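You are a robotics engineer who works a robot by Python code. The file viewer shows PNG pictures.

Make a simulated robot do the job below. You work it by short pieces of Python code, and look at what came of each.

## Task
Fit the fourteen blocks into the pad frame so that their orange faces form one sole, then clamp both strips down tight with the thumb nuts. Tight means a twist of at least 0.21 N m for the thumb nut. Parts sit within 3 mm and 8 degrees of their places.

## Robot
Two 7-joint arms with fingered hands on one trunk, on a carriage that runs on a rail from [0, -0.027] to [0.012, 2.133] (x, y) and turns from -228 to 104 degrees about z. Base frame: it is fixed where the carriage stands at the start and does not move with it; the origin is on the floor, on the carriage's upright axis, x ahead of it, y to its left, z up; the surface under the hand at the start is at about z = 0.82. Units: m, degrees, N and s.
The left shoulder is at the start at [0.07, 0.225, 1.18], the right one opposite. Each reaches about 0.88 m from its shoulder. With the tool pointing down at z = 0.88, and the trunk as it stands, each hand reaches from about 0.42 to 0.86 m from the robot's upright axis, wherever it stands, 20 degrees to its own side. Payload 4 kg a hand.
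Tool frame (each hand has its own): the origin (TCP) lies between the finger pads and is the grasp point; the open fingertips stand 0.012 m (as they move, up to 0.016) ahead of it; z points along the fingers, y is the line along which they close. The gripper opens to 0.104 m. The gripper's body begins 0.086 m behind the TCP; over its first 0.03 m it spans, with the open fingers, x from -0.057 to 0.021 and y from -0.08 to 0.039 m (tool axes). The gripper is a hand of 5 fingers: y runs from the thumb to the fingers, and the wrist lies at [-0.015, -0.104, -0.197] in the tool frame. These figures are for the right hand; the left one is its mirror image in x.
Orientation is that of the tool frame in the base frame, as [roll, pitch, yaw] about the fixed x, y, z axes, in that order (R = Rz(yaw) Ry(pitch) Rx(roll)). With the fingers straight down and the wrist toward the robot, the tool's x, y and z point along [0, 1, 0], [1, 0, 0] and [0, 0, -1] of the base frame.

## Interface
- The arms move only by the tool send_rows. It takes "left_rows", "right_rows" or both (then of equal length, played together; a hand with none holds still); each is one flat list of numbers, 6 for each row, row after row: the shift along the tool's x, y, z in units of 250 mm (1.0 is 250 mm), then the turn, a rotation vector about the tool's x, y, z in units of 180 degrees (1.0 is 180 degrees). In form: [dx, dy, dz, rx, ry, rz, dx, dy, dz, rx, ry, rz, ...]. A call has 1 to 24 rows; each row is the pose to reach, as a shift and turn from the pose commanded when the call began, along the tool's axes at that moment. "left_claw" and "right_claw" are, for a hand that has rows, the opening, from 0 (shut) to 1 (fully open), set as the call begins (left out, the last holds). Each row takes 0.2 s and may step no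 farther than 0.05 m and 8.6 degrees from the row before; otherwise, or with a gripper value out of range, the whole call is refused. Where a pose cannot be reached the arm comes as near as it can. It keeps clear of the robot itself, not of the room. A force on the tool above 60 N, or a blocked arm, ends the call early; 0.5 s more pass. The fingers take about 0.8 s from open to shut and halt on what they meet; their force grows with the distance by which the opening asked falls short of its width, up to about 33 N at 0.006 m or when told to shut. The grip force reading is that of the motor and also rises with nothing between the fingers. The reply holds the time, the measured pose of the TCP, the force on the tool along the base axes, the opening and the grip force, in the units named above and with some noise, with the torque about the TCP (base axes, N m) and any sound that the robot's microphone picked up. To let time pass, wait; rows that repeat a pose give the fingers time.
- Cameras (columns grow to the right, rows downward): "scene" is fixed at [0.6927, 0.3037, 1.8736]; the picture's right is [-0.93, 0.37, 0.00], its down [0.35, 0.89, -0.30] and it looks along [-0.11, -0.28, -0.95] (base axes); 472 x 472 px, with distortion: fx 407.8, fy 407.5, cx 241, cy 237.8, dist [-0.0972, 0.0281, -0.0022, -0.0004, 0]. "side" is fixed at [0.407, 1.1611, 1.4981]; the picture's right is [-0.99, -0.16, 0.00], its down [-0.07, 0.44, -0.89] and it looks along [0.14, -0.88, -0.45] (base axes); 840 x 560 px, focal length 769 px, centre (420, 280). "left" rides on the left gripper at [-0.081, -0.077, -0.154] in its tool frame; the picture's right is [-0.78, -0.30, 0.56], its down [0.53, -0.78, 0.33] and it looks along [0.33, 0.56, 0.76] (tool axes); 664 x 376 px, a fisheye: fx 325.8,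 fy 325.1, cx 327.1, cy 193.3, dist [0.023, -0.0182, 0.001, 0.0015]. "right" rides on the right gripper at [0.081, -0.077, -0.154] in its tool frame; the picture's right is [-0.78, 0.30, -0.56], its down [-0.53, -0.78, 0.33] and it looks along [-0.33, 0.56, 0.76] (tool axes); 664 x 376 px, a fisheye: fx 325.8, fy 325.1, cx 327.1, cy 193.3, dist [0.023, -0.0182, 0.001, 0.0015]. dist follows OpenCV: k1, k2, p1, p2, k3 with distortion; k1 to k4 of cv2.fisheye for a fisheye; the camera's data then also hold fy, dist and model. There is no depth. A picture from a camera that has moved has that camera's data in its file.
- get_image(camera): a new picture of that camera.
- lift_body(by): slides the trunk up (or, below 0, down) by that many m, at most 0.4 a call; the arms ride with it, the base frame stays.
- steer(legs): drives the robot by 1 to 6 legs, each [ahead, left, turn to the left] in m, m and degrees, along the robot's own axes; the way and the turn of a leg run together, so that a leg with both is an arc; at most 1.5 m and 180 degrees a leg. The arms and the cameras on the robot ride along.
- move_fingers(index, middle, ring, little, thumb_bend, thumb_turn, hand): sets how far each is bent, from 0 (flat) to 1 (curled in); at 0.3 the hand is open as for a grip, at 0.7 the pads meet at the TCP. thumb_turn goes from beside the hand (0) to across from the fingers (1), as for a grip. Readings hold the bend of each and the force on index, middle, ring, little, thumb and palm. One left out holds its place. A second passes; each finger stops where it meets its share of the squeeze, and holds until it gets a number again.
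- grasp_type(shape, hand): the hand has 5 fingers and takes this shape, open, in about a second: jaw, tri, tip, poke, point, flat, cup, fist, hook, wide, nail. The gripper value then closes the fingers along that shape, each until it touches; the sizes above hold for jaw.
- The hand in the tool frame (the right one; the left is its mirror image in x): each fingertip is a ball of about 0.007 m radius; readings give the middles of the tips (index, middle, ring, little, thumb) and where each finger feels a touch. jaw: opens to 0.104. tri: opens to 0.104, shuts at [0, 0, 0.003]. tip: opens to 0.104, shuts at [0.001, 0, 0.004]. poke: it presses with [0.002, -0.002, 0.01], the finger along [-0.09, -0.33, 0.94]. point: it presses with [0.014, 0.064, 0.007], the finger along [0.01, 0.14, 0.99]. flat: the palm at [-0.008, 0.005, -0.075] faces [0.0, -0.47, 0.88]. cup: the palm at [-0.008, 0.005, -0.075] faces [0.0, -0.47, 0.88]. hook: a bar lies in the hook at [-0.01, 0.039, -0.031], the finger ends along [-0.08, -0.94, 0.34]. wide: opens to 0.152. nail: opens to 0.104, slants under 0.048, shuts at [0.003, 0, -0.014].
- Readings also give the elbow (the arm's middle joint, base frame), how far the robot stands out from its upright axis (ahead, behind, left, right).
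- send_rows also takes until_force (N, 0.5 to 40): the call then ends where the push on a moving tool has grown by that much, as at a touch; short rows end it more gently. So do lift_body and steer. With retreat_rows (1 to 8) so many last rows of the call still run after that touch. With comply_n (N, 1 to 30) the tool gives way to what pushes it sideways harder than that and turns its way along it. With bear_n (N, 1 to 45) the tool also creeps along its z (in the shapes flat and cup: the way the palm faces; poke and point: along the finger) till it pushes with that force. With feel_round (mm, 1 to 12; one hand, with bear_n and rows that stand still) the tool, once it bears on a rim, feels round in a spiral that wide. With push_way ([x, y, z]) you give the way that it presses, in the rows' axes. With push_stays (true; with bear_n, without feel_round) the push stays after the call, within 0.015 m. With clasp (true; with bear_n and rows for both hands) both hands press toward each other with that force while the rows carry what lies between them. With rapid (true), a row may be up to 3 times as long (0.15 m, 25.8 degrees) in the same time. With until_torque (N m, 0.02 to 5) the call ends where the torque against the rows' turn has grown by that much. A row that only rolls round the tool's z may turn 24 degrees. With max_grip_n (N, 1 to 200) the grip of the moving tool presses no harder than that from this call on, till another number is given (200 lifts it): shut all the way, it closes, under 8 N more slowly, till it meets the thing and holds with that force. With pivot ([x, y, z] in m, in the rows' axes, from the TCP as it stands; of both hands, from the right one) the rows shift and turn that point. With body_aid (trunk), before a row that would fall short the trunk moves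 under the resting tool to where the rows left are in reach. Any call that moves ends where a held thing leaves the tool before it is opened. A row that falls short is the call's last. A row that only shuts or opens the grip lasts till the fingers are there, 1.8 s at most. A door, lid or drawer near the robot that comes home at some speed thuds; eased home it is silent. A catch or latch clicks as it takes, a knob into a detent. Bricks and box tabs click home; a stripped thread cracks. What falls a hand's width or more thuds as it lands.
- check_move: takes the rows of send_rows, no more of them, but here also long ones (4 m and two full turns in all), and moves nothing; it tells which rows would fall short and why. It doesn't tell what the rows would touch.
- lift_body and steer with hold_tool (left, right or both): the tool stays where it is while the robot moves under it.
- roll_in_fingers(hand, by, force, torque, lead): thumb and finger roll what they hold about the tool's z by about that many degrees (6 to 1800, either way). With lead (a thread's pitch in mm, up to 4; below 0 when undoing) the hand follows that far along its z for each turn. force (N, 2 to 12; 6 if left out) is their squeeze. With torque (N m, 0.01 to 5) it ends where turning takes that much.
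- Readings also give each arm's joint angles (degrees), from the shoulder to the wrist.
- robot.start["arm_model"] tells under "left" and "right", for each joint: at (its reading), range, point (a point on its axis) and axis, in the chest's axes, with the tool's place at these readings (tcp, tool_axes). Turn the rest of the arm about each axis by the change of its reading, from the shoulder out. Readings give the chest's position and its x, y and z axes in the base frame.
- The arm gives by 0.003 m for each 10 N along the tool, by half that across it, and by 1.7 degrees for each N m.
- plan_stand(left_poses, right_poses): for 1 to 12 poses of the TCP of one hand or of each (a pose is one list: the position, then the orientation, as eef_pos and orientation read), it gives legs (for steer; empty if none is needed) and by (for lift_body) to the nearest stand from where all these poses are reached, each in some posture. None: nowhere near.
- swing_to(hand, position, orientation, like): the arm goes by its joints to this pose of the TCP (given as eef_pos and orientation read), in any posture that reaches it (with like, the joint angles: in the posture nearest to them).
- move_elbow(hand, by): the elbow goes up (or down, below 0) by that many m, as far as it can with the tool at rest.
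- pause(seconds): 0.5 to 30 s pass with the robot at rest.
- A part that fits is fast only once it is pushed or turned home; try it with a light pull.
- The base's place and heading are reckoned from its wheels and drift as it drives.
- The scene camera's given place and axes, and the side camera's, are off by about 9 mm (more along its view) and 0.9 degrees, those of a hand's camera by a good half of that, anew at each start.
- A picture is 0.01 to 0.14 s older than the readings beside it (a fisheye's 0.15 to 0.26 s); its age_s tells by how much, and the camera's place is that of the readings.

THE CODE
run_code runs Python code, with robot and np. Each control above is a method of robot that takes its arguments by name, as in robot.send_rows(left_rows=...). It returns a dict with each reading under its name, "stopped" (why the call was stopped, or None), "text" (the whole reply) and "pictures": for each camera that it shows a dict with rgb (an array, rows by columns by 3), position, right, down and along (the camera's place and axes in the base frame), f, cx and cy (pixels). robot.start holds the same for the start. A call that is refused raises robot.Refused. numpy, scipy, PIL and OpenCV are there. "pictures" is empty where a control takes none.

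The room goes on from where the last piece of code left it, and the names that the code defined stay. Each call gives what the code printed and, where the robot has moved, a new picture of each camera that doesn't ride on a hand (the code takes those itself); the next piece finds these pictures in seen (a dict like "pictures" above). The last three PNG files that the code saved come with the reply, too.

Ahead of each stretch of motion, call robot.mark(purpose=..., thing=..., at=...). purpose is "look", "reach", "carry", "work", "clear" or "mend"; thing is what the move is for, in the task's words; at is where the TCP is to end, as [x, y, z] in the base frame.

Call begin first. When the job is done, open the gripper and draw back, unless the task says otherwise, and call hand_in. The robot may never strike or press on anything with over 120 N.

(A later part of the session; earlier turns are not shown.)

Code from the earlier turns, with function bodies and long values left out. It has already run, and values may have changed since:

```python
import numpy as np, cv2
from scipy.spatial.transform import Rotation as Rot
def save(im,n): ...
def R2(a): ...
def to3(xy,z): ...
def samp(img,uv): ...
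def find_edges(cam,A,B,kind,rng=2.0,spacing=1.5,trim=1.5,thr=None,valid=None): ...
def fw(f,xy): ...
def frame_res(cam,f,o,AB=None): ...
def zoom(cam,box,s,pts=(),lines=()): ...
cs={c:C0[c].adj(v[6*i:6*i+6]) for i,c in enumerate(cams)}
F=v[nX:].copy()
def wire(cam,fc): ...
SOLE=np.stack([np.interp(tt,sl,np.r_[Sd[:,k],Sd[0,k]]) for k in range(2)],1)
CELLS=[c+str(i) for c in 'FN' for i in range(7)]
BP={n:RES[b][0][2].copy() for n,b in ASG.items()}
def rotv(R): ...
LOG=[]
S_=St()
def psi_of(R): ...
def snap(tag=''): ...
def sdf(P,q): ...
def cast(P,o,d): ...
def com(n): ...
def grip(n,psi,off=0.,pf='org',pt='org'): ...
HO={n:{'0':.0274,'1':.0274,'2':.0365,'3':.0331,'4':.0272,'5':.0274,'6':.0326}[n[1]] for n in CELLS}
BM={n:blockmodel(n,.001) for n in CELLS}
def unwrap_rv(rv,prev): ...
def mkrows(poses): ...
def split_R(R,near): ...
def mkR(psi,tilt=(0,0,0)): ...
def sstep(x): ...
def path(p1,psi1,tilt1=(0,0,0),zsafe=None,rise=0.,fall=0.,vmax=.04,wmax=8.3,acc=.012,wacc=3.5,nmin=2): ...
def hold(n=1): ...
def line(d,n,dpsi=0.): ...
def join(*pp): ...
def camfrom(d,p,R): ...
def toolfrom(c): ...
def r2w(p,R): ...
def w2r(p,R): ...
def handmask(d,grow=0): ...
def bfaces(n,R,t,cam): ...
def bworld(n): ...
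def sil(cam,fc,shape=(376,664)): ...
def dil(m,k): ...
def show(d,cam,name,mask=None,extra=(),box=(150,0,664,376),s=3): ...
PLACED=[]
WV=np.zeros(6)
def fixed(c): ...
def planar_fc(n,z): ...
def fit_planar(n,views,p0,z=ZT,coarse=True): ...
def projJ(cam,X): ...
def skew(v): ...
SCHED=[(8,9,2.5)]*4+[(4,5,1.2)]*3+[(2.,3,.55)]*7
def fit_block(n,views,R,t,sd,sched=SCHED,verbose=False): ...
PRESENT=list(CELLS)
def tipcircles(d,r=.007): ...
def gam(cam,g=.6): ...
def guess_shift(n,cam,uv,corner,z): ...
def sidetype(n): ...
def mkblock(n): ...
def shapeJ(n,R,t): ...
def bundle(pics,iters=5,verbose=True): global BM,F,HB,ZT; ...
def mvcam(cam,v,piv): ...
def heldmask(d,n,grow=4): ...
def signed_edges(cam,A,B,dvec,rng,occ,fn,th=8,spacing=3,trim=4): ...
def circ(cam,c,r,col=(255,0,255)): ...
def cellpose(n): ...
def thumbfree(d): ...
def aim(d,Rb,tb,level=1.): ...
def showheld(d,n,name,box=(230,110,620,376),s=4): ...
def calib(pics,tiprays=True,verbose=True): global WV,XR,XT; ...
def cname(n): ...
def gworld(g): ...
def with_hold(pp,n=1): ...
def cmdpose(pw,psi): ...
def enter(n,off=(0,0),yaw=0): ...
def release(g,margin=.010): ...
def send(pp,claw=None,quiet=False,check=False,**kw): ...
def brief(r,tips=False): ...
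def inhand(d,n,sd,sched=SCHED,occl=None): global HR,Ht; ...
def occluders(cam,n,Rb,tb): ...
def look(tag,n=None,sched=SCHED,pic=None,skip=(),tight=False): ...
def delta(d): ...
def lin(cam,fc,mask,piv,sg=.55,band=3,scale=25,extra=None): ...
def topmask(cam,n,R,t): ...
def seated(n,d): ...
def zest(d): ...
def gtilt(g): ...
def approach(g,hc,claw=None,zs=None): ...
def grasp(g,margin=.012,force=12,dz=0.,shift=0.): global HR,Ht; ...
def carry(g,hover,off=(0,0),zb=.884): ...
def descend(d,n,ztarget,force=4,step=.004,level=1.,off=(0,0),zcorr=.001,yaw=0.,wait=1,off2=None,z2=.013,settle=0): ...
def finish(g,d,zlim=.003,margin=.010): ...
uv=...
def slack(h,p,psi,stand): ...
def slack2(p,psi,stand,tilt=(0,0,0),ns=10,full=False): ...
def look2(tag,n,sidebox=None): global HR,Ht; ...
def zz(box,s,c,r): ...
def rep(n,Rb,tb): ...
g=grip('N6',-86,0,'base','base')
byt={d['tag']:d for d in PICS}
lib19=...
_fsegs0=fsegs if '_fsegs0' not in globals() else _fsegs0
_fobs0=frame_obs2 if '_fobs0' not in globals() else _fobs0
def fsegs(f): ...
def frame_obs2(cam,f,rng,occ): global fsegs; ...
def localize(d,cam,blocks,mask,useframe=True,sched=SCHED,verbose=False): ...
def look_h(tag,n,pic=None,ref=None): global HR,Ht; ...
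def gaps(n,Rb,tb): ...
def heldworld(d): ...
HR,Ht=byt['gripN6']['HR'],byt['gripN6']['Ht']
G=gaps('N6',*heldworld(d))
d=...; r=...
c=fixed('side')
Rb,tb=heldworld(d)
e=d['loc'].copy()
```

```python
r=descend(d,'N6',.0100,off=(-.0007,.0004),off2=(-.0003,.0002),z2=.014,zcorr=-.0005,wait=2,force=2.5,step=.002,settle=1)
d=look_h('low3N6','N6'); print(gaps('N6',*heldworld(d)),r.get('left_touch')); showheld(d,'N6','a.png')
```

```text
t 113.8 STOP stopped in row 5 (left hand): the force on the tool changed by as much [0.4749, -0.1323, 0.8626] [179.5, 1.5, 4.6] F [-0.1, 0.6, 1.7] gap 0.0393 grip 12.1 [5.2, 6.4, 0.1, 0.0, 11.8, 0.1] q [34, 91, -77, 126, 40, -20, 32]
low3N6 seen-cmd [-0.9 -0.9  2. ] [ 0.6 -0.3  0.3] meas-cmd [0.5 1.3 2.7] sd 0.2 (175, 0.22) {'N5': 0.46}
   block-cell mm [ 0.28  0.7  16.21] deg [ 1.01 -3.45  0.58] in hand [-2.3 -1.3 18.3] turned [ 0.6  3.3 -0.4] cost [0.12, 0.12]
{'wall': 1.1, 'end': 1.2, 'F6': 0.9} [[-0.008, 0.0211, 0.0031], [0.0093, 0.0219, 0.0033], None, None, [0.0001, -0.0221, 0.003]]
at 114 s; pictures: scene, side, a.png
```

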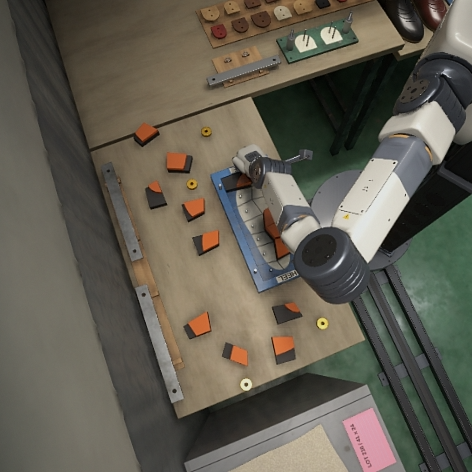

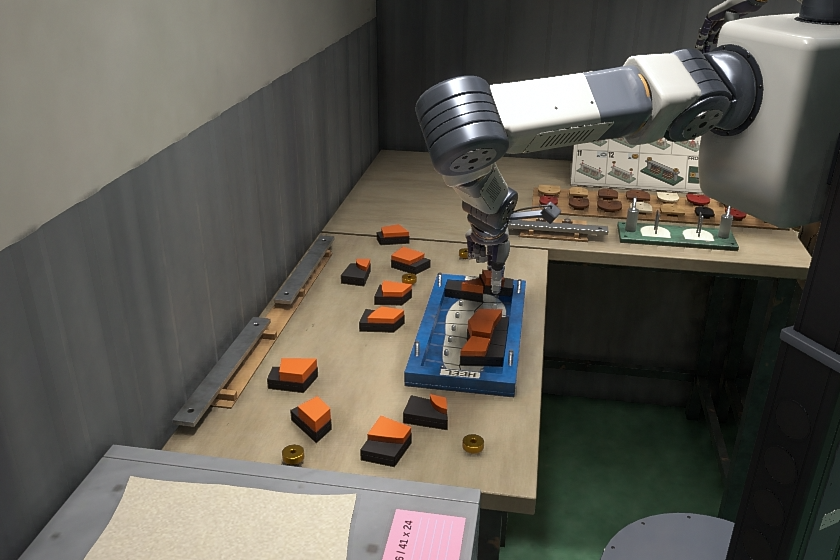

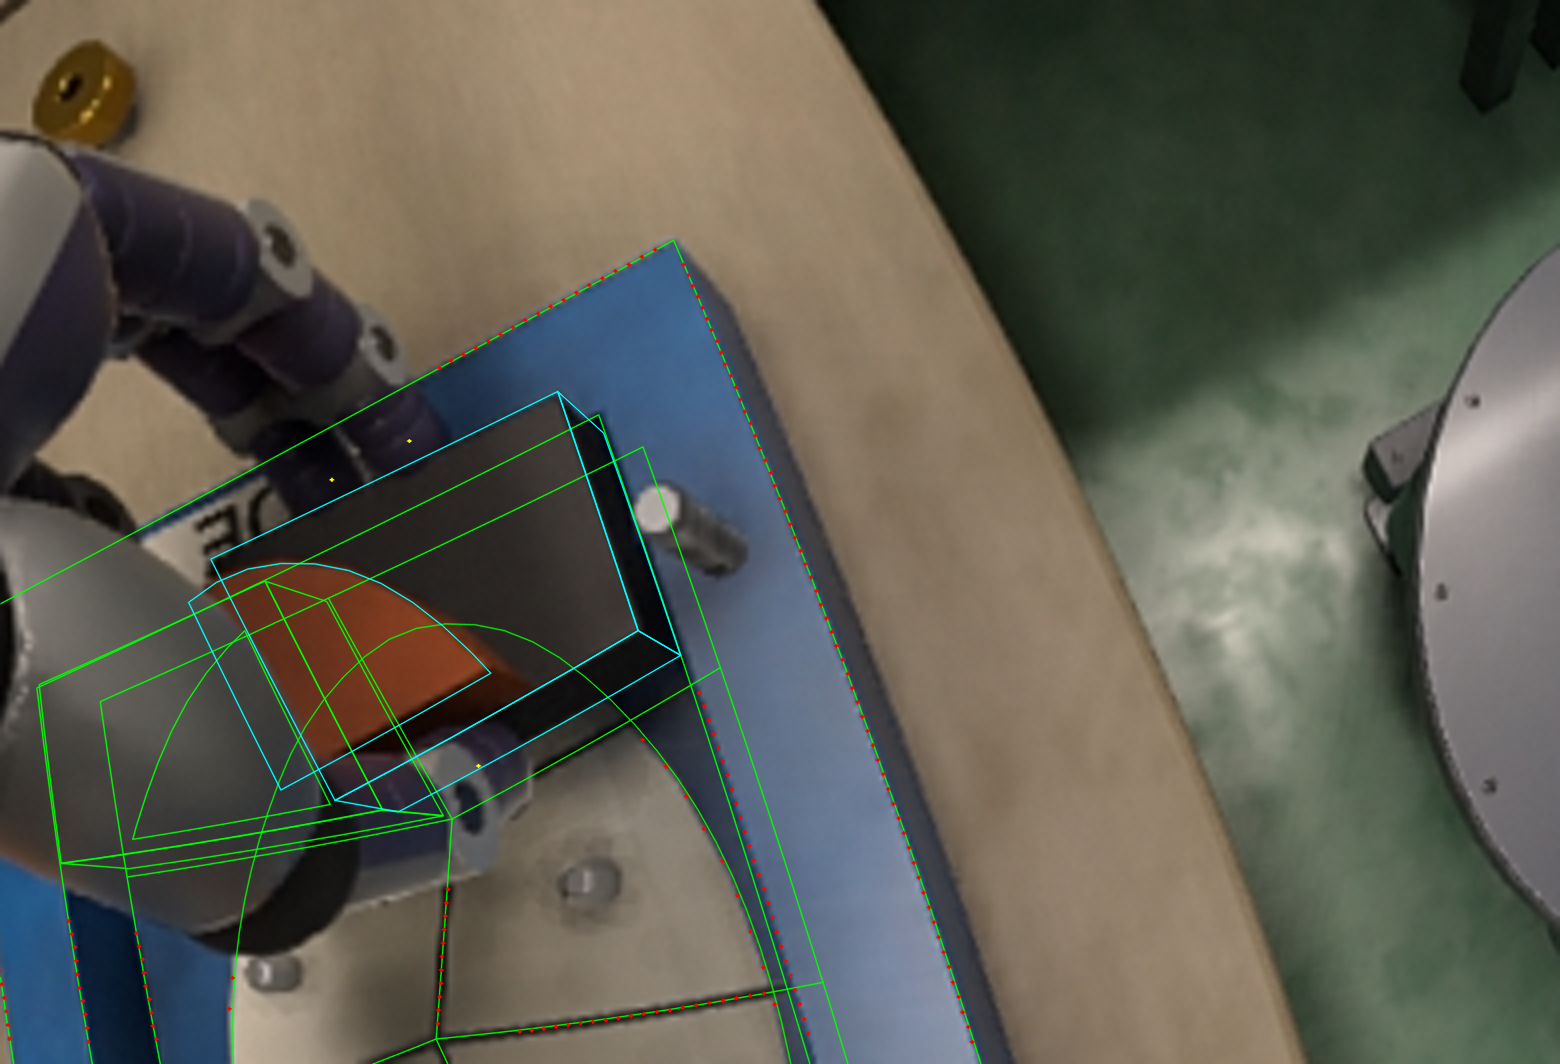

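View /workdir/runs/start0/lib8.py

```text
     1	
     2	def unwrap_rv(rv,prev):
     3	    a=np.linalg.norm(rv)
     4	    if a<1e-6: return rv
     5	    alt=rv*(a-2*np.pi)/a
     6	    return alt if np.linalg.norm(alt-prev)<np.linalg.norm(rv-prev) else rv
     7	def mkrows(poses):
     8	    out=[]; prev=np.zeros(3)
     9	    for p,R in poses:
    10	        rv=unwrap_rv(Rot.from_matrix(S_.R.T@R).as_rotvec(),prev); prev=rv
    11	        out+=list(S_.R.T@(np.asarray(p)-S_.p)/.25)+list(rv/np.pi)
    12	    return [float(x) for x in out]
    13	def split_R(R,near):
    14	    "R = Rtool(psi) Exp(tilt)"
    15	    psi=psi_of(R); psi=near+wrap(psi-near); return psi,Rot.from_matrix(Rtool(psi).T@R).as_rotvec()
    16	def mkR(psi,tilt=(0,0,0)): return Rtool(psi)@Rot.from_rotvec(tilt).as_matrix()
    17	def sstep(x): x=np.clip(x,0,1); return x*x*(3-2*x)
    18	def path(p1,psi1,tilt1=(0,0,0),zsafe=None,rise=0.,fall=0.,vmax=.04,wmax=8.3,acc=.012,wacc=3.5,nmin=2):
    19	    """flowing path: straight up by rise, over at zsafe, straight down by fall; rounded corners"""
    20	    p0=S_.p; psi0,t0=split_R(S_.R,S_.psi); p1=np.asarray(p1,float); t1=np.asarray(tilt1,float)
    21	    if zsafe is None:
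    22	        pts=[p0]+([p0+[0,0,rise]] if rise>0 else [])+([p1+[0,0,fall]] if fall>0 else [])+[p1]
    23	        pts=np.array(pts)
    24	    else:
    25	        pts=np.array([p0,np.r_[p0[:2],max(zsafe,p0[2])],np.r_[p1[:2],max(zsafe,p1[2])],p1])
    26	    keep=[0]+[i for i in range(1,len(pts)) if np.linalg.norm(pts[i]-pts[i-1])>1e-6]; pts=pts[keep]
    27	    D=[pts[0]]
    28	    if len(pts)==1: pts=np.array([p0,p0+1e-7])
    29	    for i in range(1,len(pts)-1):
    30	        a,b,c=pts[i-1:i+2]; la,lc=np.linalg.norm(a-b),np.linalg.norm(c-b)
    31	        va=abs(a[2]-b[2])>.95*la; vc=abs(c[2]-b[2])>.95*lc
    32	        ra=min(.45*la,.02 if va else .05); rc=min(.45*lc,.02 if vc else .05)
    33	        A=b+(a-b)*ra/la; C=b+(c-b)*rc/lc; t=np.linspace(0,1,25)[:,None]
    34	        D+=list(np.linspace(D[-1],A,30)[1:])+list(((1-t)**2*A+2*t*(1-t)*b+t*t*C)[1:])
    35	    D+=list(np.linspace(D[-1],pts[-1],30)[1:]); D=np.array(D)
    36	    sh=np.r_[0,np.cumsum(np.linalg.norm(np.diff(D[:,:2],axis=0),axis=1))]; s3=np.r_[0,np.cumsum(np.linalg.norm(np.diff(D,axis=0),axis=1))]
    37	    u=sh/sh[-1] if (sh[-1]>.02 and len(pts)>2) else s3/max(s3[-1],1e-9)
    38	    if len(pts)>2 and sh[-1]>.02:
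    39	        u=.75*u+.25*sstep(u)*0+.25*u
    40	    Q=np.c_[D,psi0+(psi1-psi0)*u,t0+(t1-t0)*u[:,None]]
    41	    # resample densely, then time it
    42	    dq=np.diff(Q,axis=0); dl=np.maximum(np.linalg.norm(dq[:,:3],axis=1)/vmax,np.hypot(dq[:,3],np.degrees(np.linalg.norm(dq[:,4:],axis=1)))/wmax)+1e-9
    43	    L=np.r_[0,np.cumsum(dl)]; a=acc/vmax
    44	    ss=np.linspace(0,L[-1],800); vv=np.minimum(1,np.sqrt(2*a*np.minimum(ss,L[-1]-ss)+1e-4)); tt=np.r_[0,np.cumsum(np.diff(ss)/((vv[1:]+vv[:-1])/2))]
    45	    n=max(nmin,int(np.ceil(tt[-1]))); sk=np.interp(np.linspace(0,tt[-1],n+1)[1:],tt,ss)
    46	    Qk=np.stack([np.interp(sk,L,Q[:,k]) for k in range(7)],1)
    47	    return [(q[:3],mkR(q[3],q[4:])) for q in Qk],Qk[:,3]
    48	def send(pp,claw=None,quiet=False,check=False,**kw):
    49	    poses,psis=pp
    50	    if check:
    51	        k=np.unique(np.linspace(0,len(poses)-1,min(24,len(poses))).round().astype(int))
    52	        t=robot.check_move(left_rows=mkrows([poses[i] for i in k]))['text']
    53	        if 'short' in t.split('\n')[0] and 'would fall short' in t: raise RuntimeError(t)
    54	    nch=int(np.ceil(len(poses)/24)); 
    55	    for ch in np.array_split(np.arange(len(poses)),nch):
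    56	        a=dict(left_rows=mkrows([poses[i] for i in ch]),**kw)
    57	        if claw is not None: a['left_claw']=float(claw); claw=None
    58	        r=took(robot.send_rows(**a))
    59	        if r['stopped'] or 'bear_n' in kw or 'comply_n' in kw:
    60	            S_.p,S_.R=meas(r); S_.psi=psis[ch[0]]+wrap(psi_of(S_.R)-psis[ch[0]])
    61	            if r['stopped']: break
    62	        else:
    63	            S_.p,S_.R=poses[ch[-1]][0].copy(),poses[ch[-1]][1].copy(); S_.psi=psis[ch[-1]]
    64	    if not quiet: brief(r)
    65	    return r
    66	def hold(n=1): return [(S_.p.copy(),S_.R.copy())]*n,[S_.psi]*n
    67	def line(d,n,dpsi=0.):
    68	    t=np.arange(1,n+1)/n; return [(S_.p+np.asarray(d)*k,Rz(dpsi*k)@S_.R) for k in t],[S_.psi+dpsi*k for k in t]
    69	def join(*pp): return sum([list(p[0]) for p in pp],[]),np.concatenate([p[1] for p in pp])
    70	
```

```python
brief(S_.r,True)
print('cmd',S_.p,S_.psi,split_R(S_.R,S_.psi))
d=look_h('low4N6','N6'); print(gaps('N6',*heldworld(d)))
showheld(d,'N6','a.png')
save(cv2.resize(gam(d['cam'].img) if 'gam' in globals() else d['cam'].img,None,fx=2,fy=2,interpolation=cv2.INTER_CUBIC),'b.png')
cs=fixed('side'); uv=cs.proj(np.array([.5,-.12,.84])); save(zoom(cs,(uv[0]-80,uv[1]-70,uv[0]+80,uv[1]+50),6),'c.png')
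print(BP['F6'],cellpose('F6')[1]); print(BM['N6']['base']+BM['N6']['c'],BM['F6']['base']+BM['F6']['c'])
```

```text
t 113.8 STOP stopped in row 5 (left hand): the force on the tool changed by as much [0.4749, -0.1323, 0.8626] [179.5, 1.5, 4.6] F [-0.1, 0.6, 1.7] gap 0.0393 grip 12.1 [5.2, 6.4, 0.1, 0.0, 11.8, 0.1] q [34, 91, -77, 126, 40, -20, 32]
   tips [[-0.0078, 0.0258, 0.0043], [0.0077, 0.0275, 0.0043], [0.0241, -0.0043, -0.0656], [0.0374, -0.0062, -0.071], [-0.0013, -0.0269, 0.0032]] bend [0.56, 0.55, 1.0, 1.0, 0.55, 1.0]
cmd [ 0.4744 -0.1336  0.8599] -85.71988082963321 (np.float64(-85.71988082963315), array([-0.0121, -0.0292,  0.0002]))
low4N6 seen-cmd [-0.9 -0.9  2. ] [ 0.6 -0.3  0.3] meas-cmd [0.5 1.3 2.7] sd 0.2 (177, 0.22) {'N5': 0.5}
   block-cell mm [ 0.68  0.74 16.29] deg [ 1.02 -4.39  0.89] in hand [-1.9 -1.3 18.2] turned [-0.1  0.9 -0.3] cost [0.13, 0.13]
{'wall': 1.4, 'end': 1.1, 'F6': 0.4}
Traceback (most recent call last):
  File "code73", line 5, in <module>
    save(cv2.resize(gam(d['cam'].img) if 'gam' in globals() else d['cam'].img,None,fx=2,fy=2,interpolation=cv2.INTER_CUBIC),'b.png')
                    ~~~^^^^^^^^^^^^^^
  File "code24", line 8, in gam
    def gam(cam,g=.6): c=cam.copy(); c.img=(255*(cam.img/255.)**g).astype(np.uint8); return c
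                                                 ^^^^^^^
AttributeError: 'numpy.ndarray' object has no attribute 'img'. Did you mean: 'imag'?
at 114 s; pictures: a.png
```

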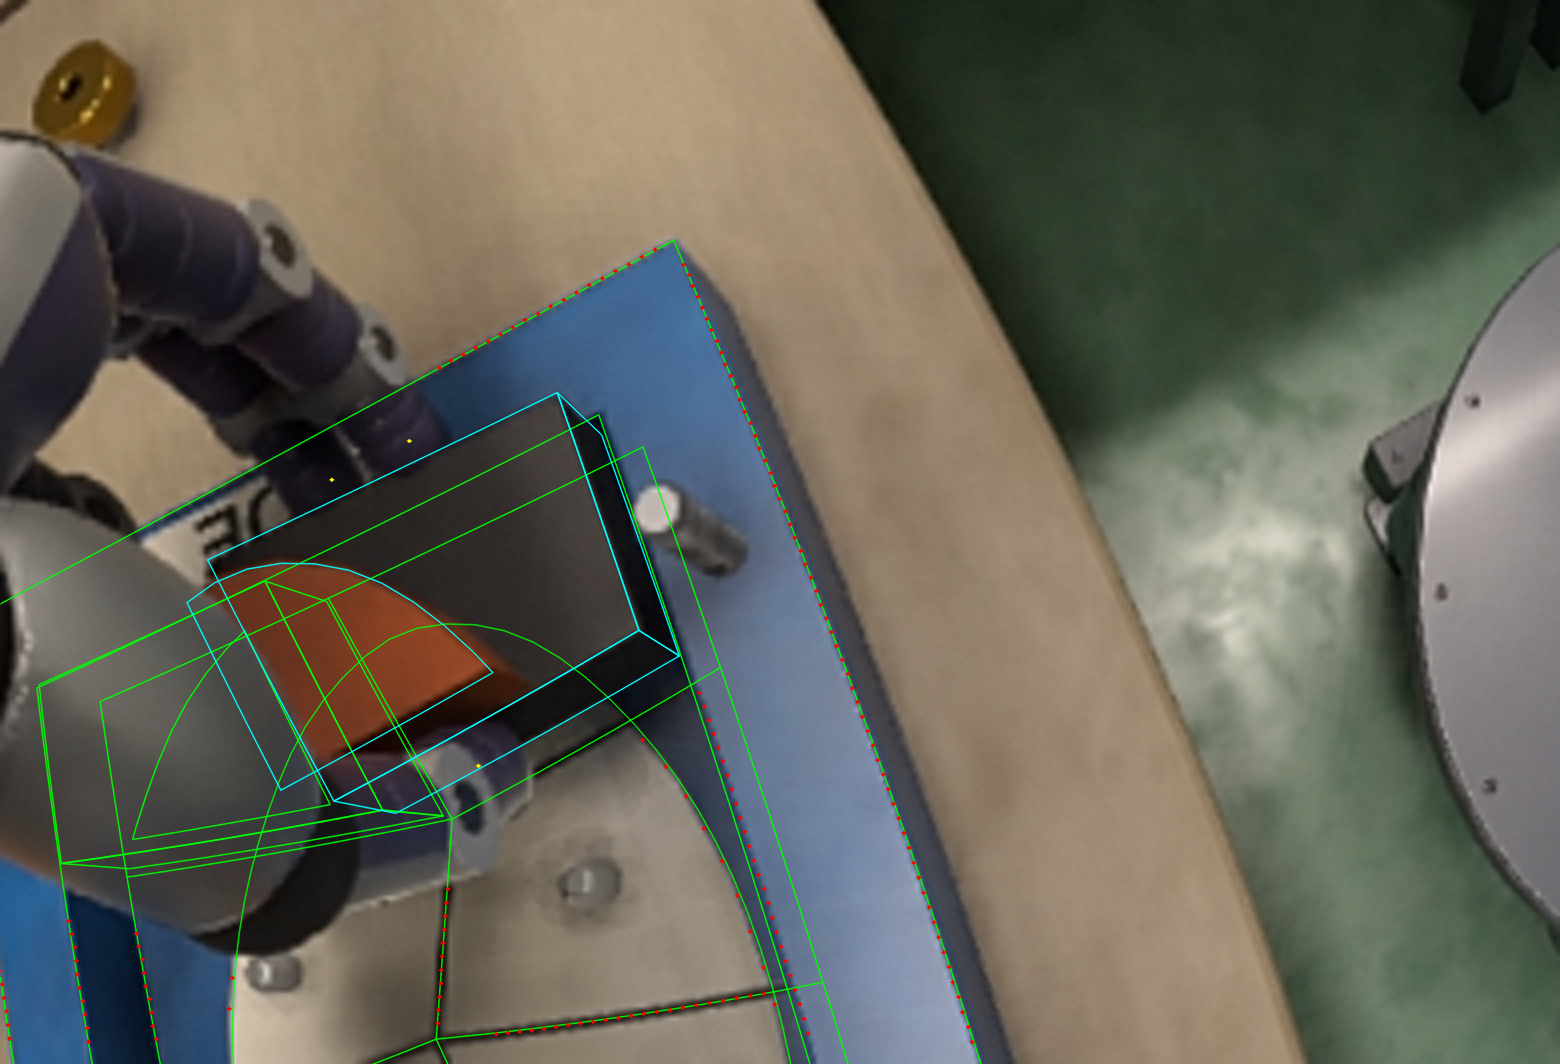

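```python
import inspect
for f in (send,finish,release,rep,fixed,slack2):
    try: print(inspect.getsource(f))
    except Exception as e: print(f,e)
print(S_.off,WV)
print(BP['F6'],cellpose('F6')[1]); print(BM['N6']['base']+BM['N6']['c'],BM['F6']['base']+BM['F6']['c'])
cs=fixed('side'); uv=cs.proj(np.array([.5,-.12,.84])); save(zoom(cs,(uv[0]-80,uv[1]-70,uv[0]+80,uv[1]+50),6),'c.png')
```

```text
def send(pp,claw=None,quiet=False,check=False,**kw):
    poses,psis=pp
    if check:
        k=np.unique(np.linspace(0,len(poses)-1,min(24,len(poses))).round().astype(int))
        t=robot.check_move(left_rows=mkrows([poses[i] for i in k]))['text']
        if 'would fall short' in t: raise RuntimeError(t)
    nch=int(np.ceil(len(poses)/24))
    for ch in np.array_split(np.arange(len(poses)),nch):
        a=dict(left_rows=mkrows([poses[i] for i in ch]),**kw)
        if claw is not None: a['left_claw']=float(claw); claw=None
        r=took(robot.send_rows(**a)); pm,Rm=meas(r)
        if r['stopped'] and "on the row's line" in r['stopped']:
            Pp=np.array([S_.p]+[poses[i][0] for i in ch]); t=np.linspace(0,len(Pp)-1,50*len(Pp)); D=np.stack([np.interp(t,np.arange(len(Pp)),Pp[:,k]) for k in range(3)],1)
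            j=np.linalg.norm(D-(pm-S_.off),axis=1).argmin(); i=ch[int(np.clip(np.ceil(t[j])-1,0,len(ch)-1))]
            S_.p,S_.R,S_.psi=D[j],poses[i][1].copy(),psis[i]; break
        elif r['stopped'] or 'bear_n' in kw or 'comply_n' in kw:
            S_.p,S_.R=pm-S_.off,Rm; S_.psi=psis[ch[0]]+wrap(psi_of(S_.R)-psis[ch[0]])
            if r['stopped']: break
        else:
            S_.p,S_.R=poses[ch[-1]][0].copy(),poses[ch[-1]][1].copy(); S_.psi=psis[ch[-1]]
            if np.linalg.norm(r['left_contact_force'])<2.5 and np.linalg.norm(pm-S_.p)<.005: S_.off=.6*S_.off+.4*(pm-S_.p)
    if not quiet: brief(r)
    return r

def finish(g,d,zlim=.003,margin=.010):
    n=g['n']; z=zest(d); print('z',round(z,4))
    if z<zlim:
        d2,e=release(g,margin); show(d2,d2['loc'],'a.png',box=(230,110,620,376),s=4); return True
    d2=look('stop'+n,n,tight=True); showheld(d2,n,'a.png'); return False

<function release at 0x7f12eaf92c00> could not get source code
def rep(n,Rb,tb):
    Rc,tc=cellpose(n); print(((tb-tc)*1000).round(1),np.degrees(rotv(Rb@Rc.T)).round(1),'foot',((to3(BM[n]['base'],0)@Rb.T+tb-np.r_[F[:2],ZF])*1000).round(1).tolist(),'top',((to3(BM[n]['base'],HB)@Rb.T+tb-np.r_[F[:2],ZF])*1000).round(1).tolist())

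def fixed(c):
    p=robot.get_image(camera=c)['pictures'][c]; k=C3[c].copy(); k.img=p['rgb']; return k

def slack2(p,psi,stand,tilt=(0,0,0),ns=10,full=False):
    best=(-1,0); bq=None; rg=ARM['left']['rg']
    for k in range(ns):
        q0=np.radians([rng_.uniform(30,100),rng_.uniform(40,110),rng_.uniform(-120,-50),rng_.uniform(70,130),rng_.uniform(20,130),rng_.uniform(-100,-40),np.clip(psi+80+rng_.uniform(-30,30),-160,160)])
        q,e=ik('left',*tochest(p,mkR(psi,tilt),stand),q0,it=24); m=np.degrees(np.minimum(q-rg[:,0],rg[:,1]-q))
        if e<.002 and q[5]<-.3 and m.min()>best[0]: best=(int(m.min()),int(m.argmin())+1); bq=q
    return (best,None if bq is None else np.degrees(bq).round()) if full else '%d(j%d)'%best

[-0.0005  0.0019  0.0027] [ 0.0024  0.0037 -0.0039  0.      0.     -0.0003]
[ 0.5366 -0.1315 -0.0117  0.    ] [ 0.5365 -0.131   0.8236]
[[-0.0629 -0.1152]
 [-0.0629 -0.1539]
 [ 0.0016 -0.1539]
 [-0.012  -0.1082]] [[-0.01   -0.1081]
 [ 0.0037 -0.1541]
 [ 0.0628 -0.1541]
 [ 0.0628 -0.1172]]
at 114 s; pictures: c.png
```

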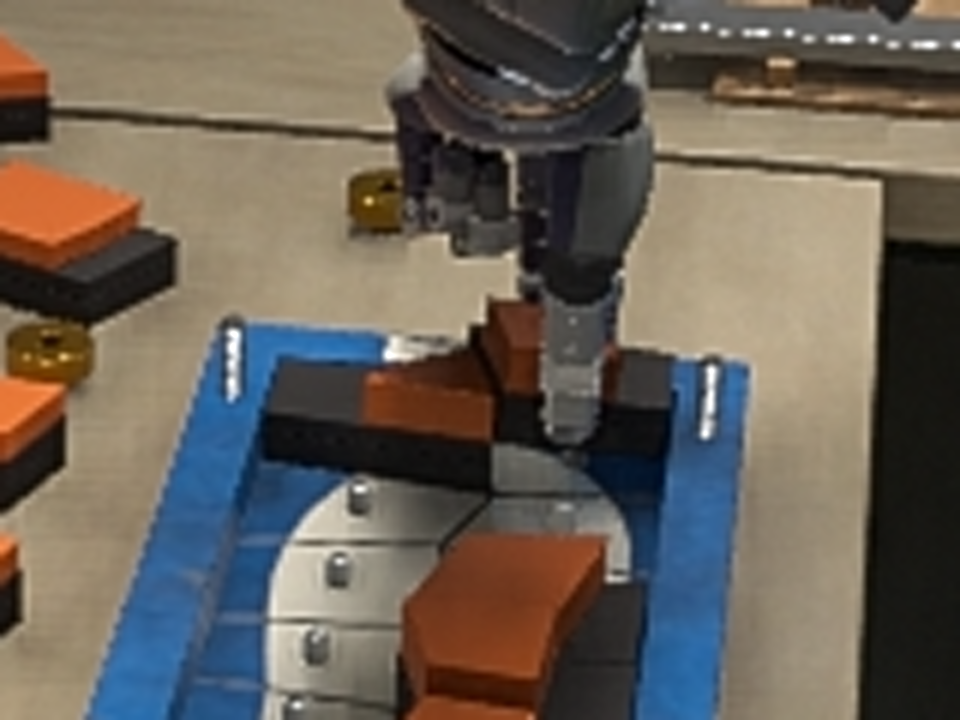

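```python
robot.mark(purpose='carry',thing=cname('N6'),at=[float(x) for x in S_.p+[-.002,0,-.006]])
Rb,tb=heldworld(d); pw,Rw=toolfrom(d['loc']); arm=pw-tb
def stepN(dx,dy,dz,ry,rz):
    Q=Rot.from_rotvec(np.radians([0,ry,rz])).as_matrix()
    return S_.p+(Q@arm-arm)+np.array([dx,dy,dz])/1000, Q@S_.R
ps=[stepN(-1.,0,1.2,0,-.3),stepN(-2.3,-.2,1.2,.3,-.6),stepN(-2.3,-.2,.6,.8,-.6),stepN(-2.2,-.2,-1.5,1.6,-.6),stepN(-1.9,-.2,-3.8,2.4,-.6),stepN(-1.6,-.2,-5.8,2.8,-.6)]
r=send((ps,[S_.psi]*len(ps)),until_force=4,check=True)
d=look_h('low5N6','N6'); print(gaps('N6',*heldworld(d))); showheld(d,'N6','a.png')
cs=fixed('side'); uv=cs.proj(np.array([.5,-.12,.84])); save(zoom(cs,(uv[0]-80,uv[1]-70,uv[0]+80,uv[1]+50),6),'c.png')
```

```text
t 115.8 STOP stopped in row 6 (left hand): the force on the tool changed by as much [0.4739, -0.1326, 0.8568] [179.1, 4.2, 3.9] F [0.3, 0.0, 0.3] gap 0.0388 grip 12.0 [4.7, 7.6, 0.1, 0.0, 10.9, 0.0] q [33, 91, -77, 124, 50, -17, 23]
low5N6 seen-cmd [-1.  -1.5  3.8] [ 0.  -0.6  0.4] meas-cmd [0.2 1.2 2.8] sd 0.2 (158, 0.17) {}
   block-cell mm [-1.01 -0.15 12.56] deg [-1.36  1.7  -0.06] in hand [-2.1 -1.4 18. ] turned [-1.5 -3.6  0.5] cost [0.14, 0.14]
{'wall': -0.1, 'end': 0.6, 'F6': 2.7}
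at 116 s; pictures: scene, side, a.png, c.png
```

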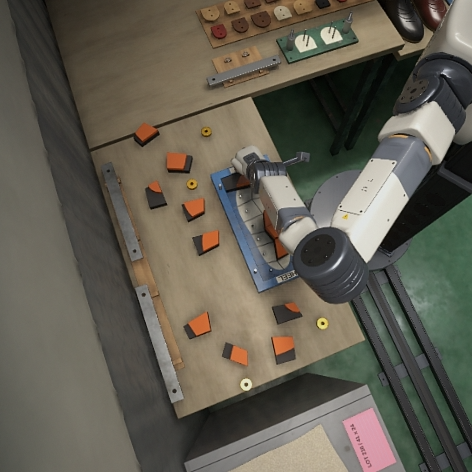

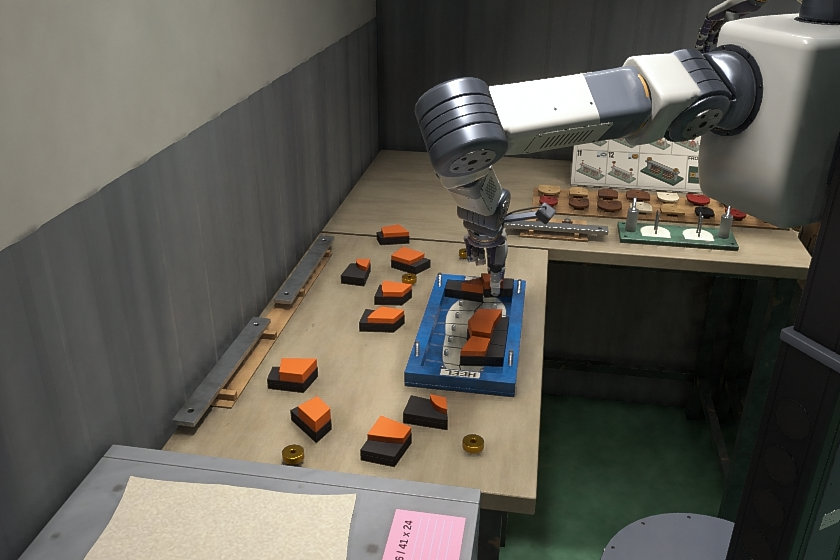

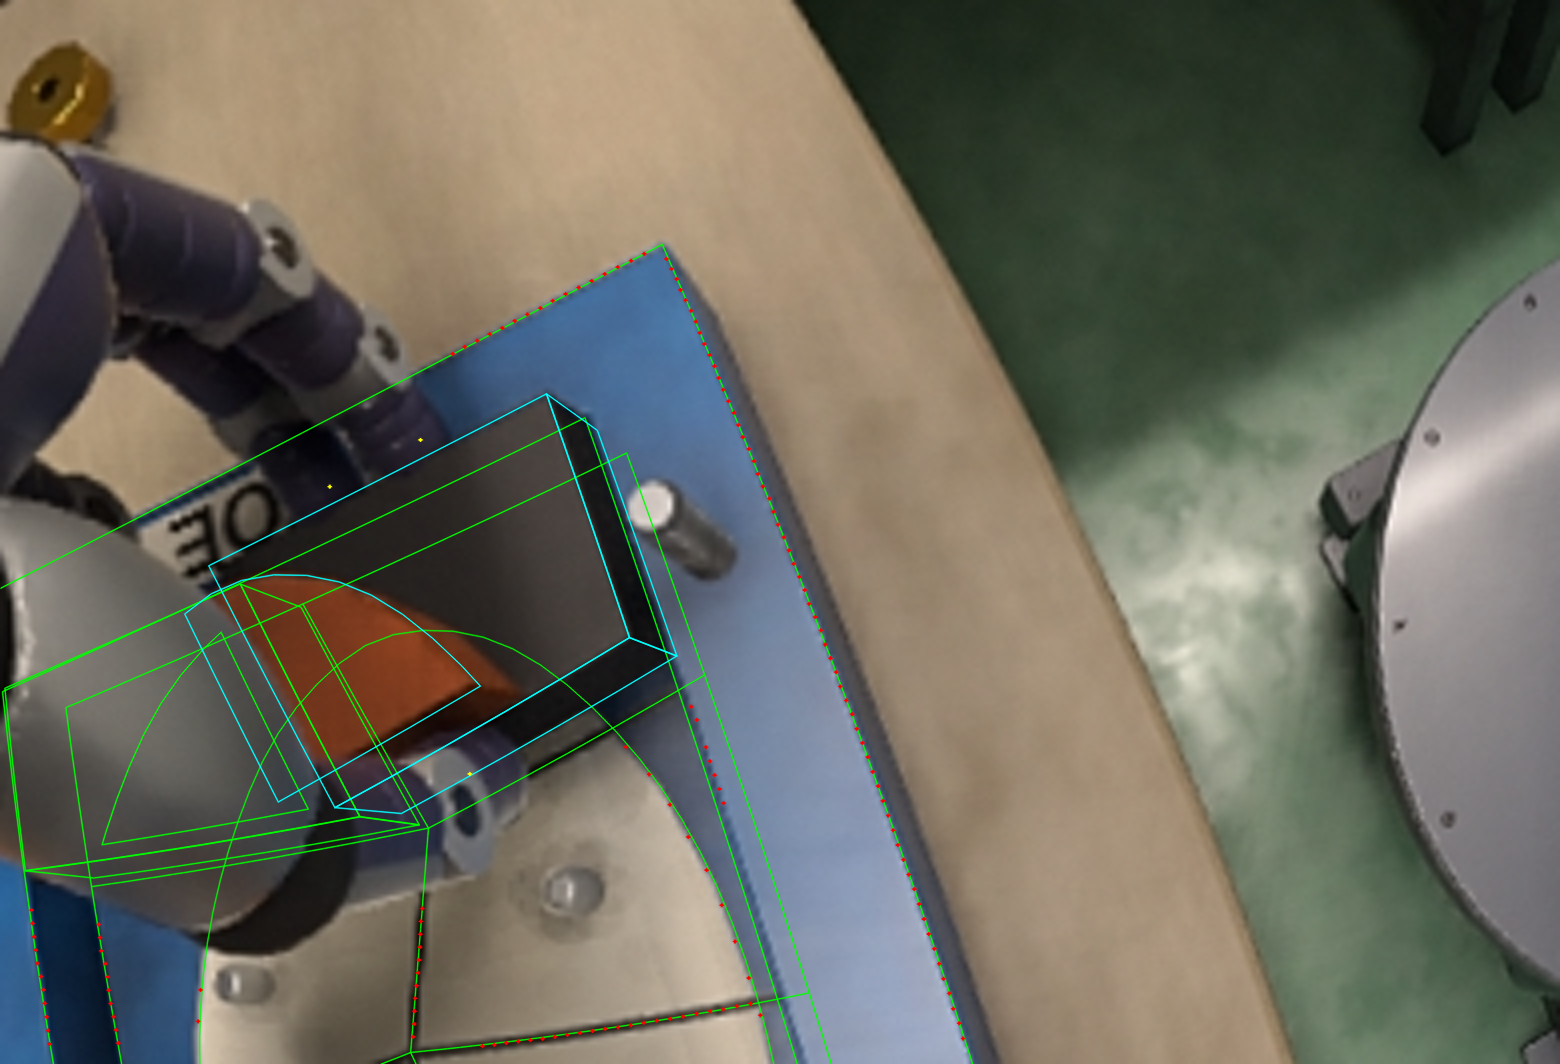

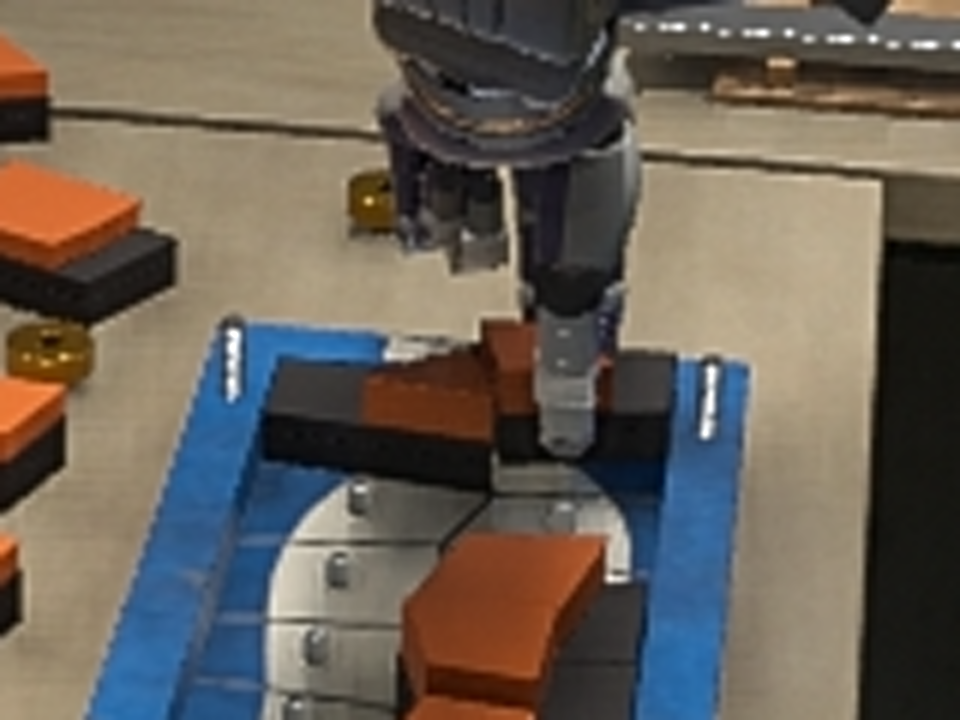

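```python
d2,e=release(g); show(d2,d2['loc'],'a.png',box=(230,110,620,376),s=4)
cs=fixed('side'); uv=cs.proj(np.array([.5,-.12,.84])); save(zoom(cs,(uv[0]-80,uv[1]-70,uv[0]+80,uv[1]+50),6,lines=wire(cs,bfaces('N6',*bworld('N6'),cs))),'c.png')
```

```text
t 117.1  [0.474, -0.1315, 0.8579] [179.6, 3.8, 4.0] F [-0.7, -0.2, 0.7] gap 0.0563 grip 0.0 [0.0, 0.6, 0.1, 0.1, 0.1, 0.0] q [33, 91, -77, 124, 49, -18, 24]
relN6 seen-cmd [-1.9 -0.7  4.1] [ 0.5 -0.8  0.4] meas-cmd [0.3 2.3 3.9] sd 0.2 (149, 0.18) {}
   seated? N6 flat: [ 0.6 -0.5  0. ] -0.2 0.14  on the pin: [-2.6  2.4  9. ] 0.15
at 117 s; pictures: scene, side, a.png, c.png
```

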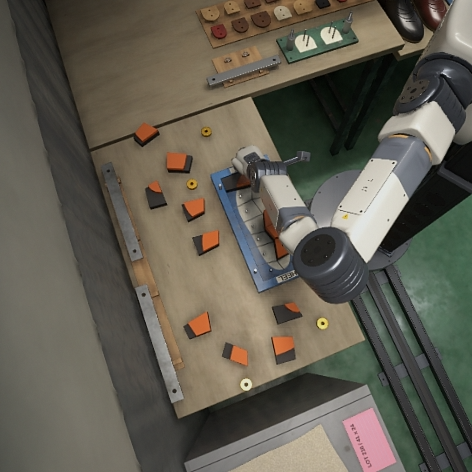

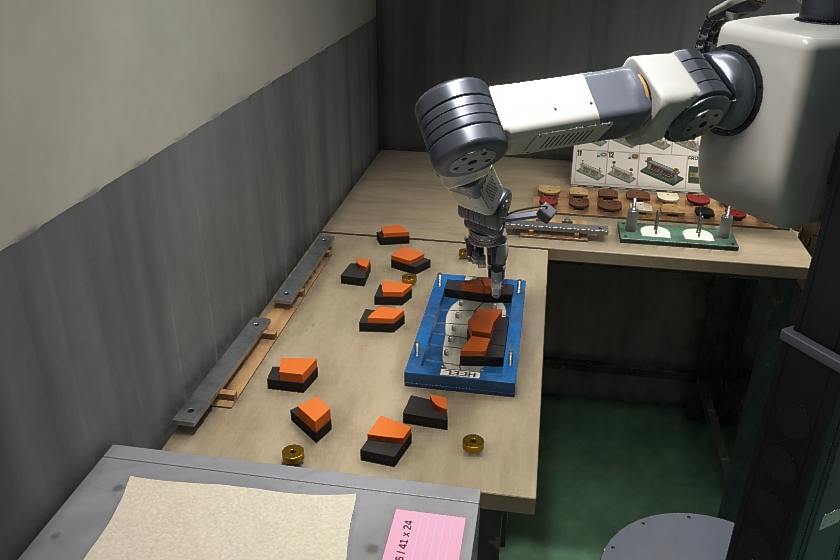

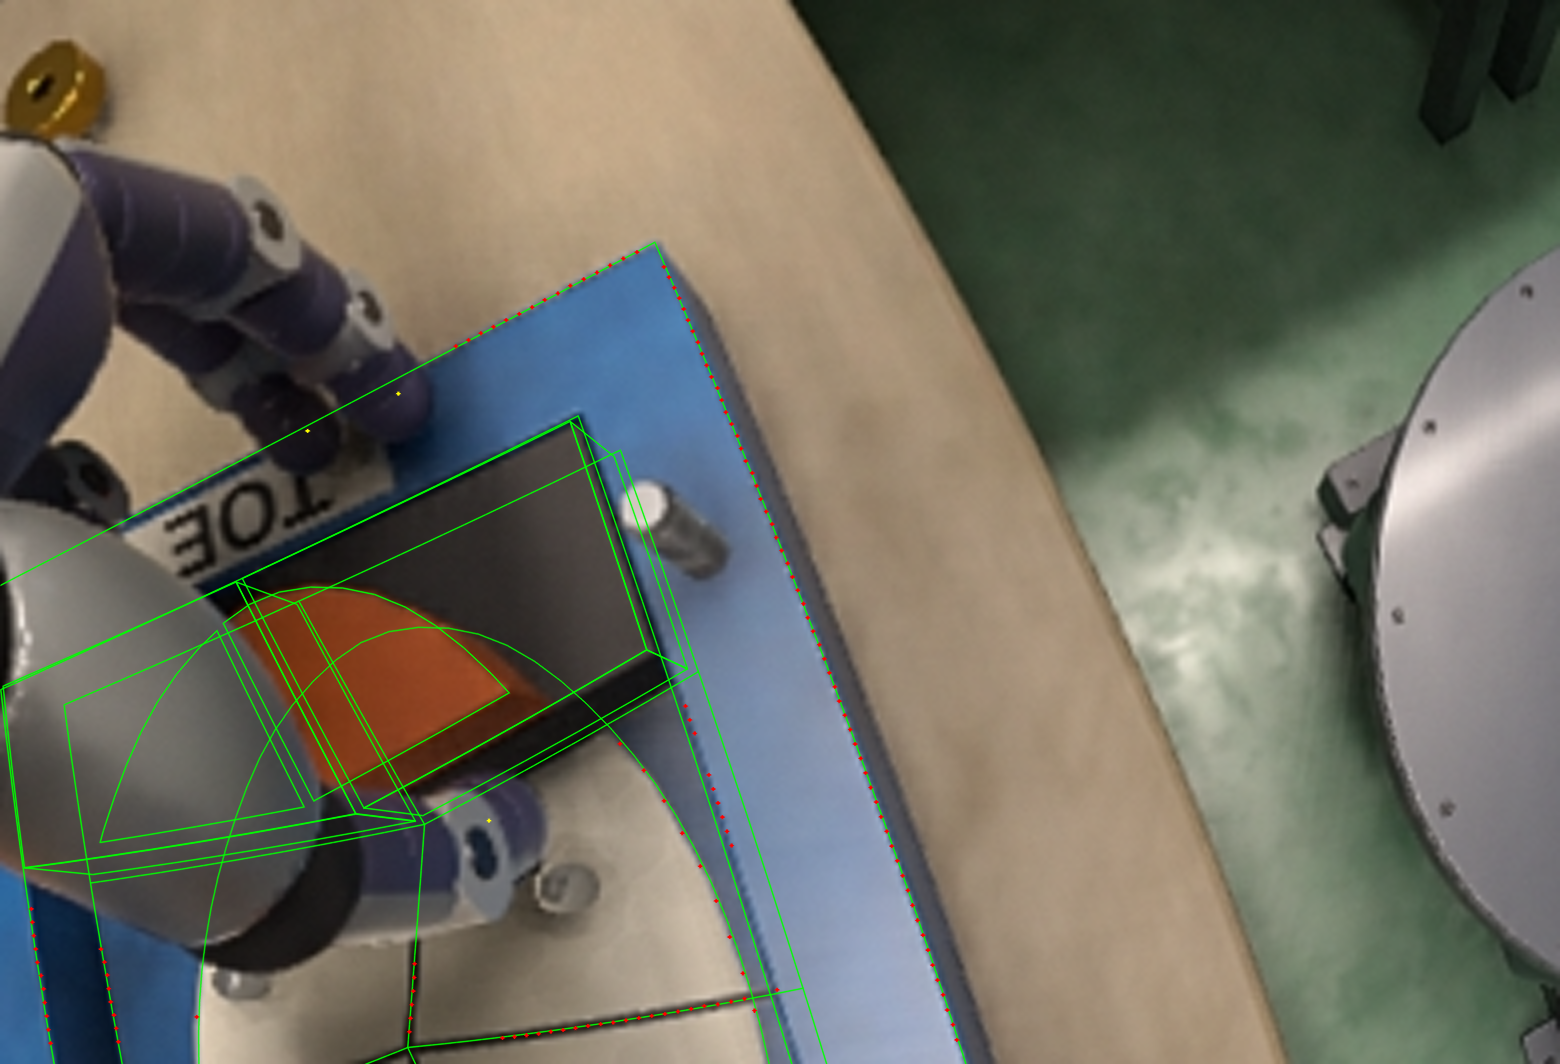

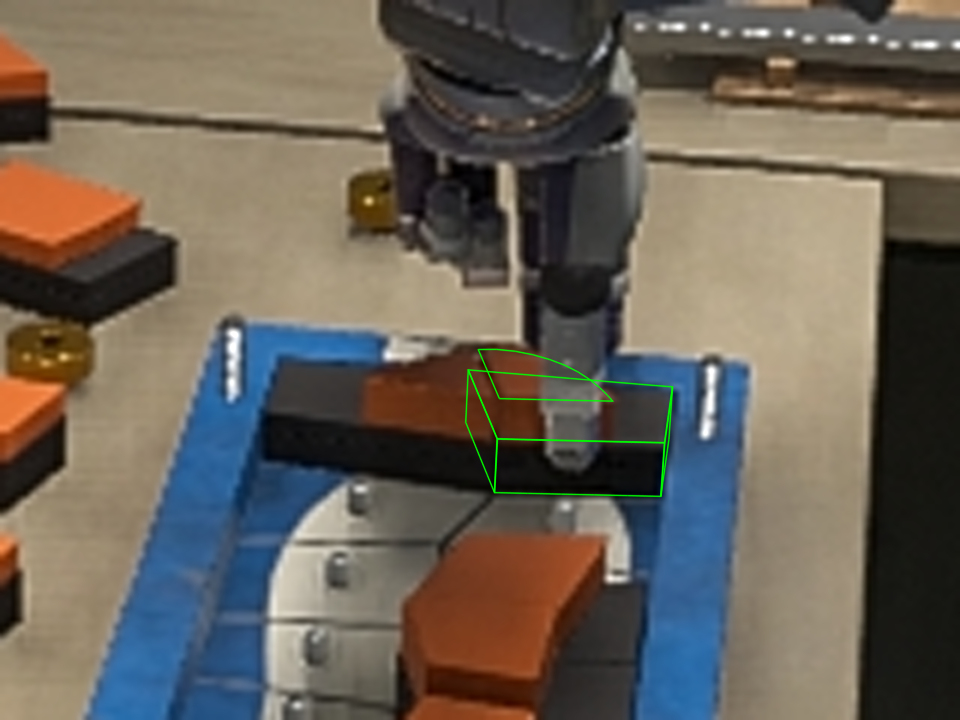

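```python
def drawplan(gs,name='p.png',S=3600):
    W,H=int(.36*S),int(.2*S); im=np.full((H,W,3),255,np.uint8)
    T=lambda P:np.round(np.c_[(.18-np.atleast_2d(P)[:,1])*S,(.1-np.atleast_2d(P)[:,0])*S]).astype(np.int32)
    hx,hy,w=F[5:8]
    for a,b in ((hx,hy),(hx+w,hy+w)): cv2.polylines(im,[T(np.array([(a,b),(a,-b),(-a,-b),(-a,b)]))],True,(0,0,200),1)
    for n in CELLS:
        m=BM[n]; pl=n in PLACED
        cv2.fillPoly(im,[T(m['base']+m['c'])],(110,110,110) if pl else (215,215,215)); cv2.fillPoly(im,[T(m['org']+m['c'])],(235,115,55) if pl else (255,215,180))
        u=T(m['c'])[0]; cv2.putText(im,'%s %.0f'%(n,HO[n]*1000),(u[0]-30,u[1]),0,.5,(0,0,0),1)
    for sx in (1,-1):
        for sy in (1,-1): cv2.circle(im,tuple(T(np.array([.074*sx,.125*sy]))[0]),int(.0035*S),(0,0,0),-1)
    for g_ in gs:
        for k,b in enumerate(g_['balls']): cv2.circle(im,tuple(T(b+BM[g_['n']]['c'])[0]),int(.007*S),(0,140,0) if k<2 else (200,0,200),2)
    save(im,name)
for n,ps in (('N5',(-192,-186,-180,0,-6)),('N4',(-183,-177,-171,3)),('F5',(-24,-18,-12,-198)),('F4',(-180,-174,-168,6))):
    for p_ in ps:
        for off in (-.004,0,.004):
            g_=grip(n,p_,off); print(n,p_,off,'w %.1f'%(g_['w']*1000),g_['ang'],'pick psi %.0f'%(np.degrees(BP[n][2])+p_))
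drawplan([grip('N5',-186),grip('N4',-177),grip('F5',-18),grip('F4',-174),grip('F3',0),grip('F2',0),grip('F1',-180),grip('F0',-90,0,'base','base')])
```

```text
N5 -192 -0.004 w 50.1 [12, 20, -8] pick psi -12
N5 -192 0 w 48.2 [15, 24, -8] pick psi -12
N5 -192 0.004 w 46.2 [16, 24, -8] pick psi -12
N5 -186 -0.004 w 50.1 [9, 14, -14] pick psi -6
N5 -186 0 w 48.2 [9, 18, -14] pick psi -6
N5 -186 0.004 w 46.0 [11, 22, -14] pick psi -6
N5 -180 -0.004 w 50.8 [3, 12, -20] pick psi 0
N5 -180 0 w 48.7 [5, 16, -20] pick psi 0
N5 -180 0.004 w 46.6 [5, 16, -20] pick psi 0
N5 0 -0.004 w 46.9 [-20, -20, 12] pick psi 180
N5 0 0 w 49.1 [-20, -20, 8] pick psi 180
N5 0 0.004 w 51.2 [-20, -20, 8] pick psi 180
N5 -6 -0.004 w 46.4 [-14, -14, 14] pick psi 174
N5 -6 0 w 48.5 [-14, -14, 14] pick psi 174
N5 -6 0.004 w 50.3 [-14, -14, 11] pick psi 174
N4 -183 -0.004 w 49.0 [-7, -3, 15] pick psi 23
N4 -183 0 w 50.4 [-5, -1, 15] pick psi 23
N4 -183 0.004 w 51.7 [-4, -1, 15] pick psi 23
N4 -177 -0.004 w 48.7 [-11, -7, 9] pick psi 29
N4 -177 0 w 49.9 [-11, -7, 9] pick psi 29
N4 -177 0.004 w 51.2 [-10, -5, 9] pick psi 29
N4 -171 -0.004 w 48.9 [-17, -13, 3] pick psi 35
N4 -171 0 w 50.2 [-16, -11, 3] pick psi 35
N4 -171 0.004 w 51.3 [-15, 4, 3] pick psi 35
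N4 3 -0.004 w 51.4 [9, 9, -9] pick psi 209
N4 3 0 w 50.1 [9, 9, -9] pick psi 209
N4 3 0.004 w 48.7 [9, 9, -10] pick psi 209
F5 -24 -0.004 w 42.4 [-5, 5, 4] pick psi -24
F5 -24 0 w 42.6 [-2, 8, 4] pick psi -24
F5 -24 0.004 w 42.6 [2, 8, 4] pick psi -24
F5 -18 -0.004 w 42.5 [-8, -1, -2] pick psi -18
F5 -18 0 w 42.6 [-8, 2, -2] pick psi -18
F5 -18 0.004 w 42.5 [-4, 4, -2] pick psi -18
F5 -12 -0.004 w 43.0 [-14, -4, -8] pick psi -12
F5 -12 0 w 43.1 [-10, -4, -8] pick psi -12
F5 -12 0.004 w 43.0 [-10, -2, -8] pick psi -12
F5 -198 -0.004 w 42.4 [-30, -2, -1] pick psi -198
F5 -198 0 w 42.9 [-2, -2, -1] pick psi -198
F5 -198 0.004 w 42.7 [-2, -2, -4] pick psi -198
F4 -180 -0.004 w 53.0 [12, 12, 2] pick psi -32
F4 -180 0 w 52.2 [12, 12, 0] pick psi -32
F4 -180 0.004 w 51.3 [12, 12, 0] pick psi -32
F4 -174 -0.004 w 52.4 [6, 6, -4] pick psi -26
F4 -174 0 w 51.6 [6, 6, -4] pick psi -26
F4 -174 0.004 w 50.8 [6, 6, -6] pick psi -26
F4 -168 -0.004 w 52.4 [0, 0, -9] pick psi -20
F4 -168 0 w 51.8 [0, 0, -10] pick psi -20
F4 -168 0.004 w 51.1 [0, 0, -10] pick psi -20
F4 6 -0.004 w 50.6 [-8, -4, 6] pick psi 154
F4 6 0 w 51.5 [-8, -3, 6] pick psi 154
F4 6 0.004 w 52.2 [-6, -1, 6] pick psi 154
at 117 s; pictures: p.png
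```

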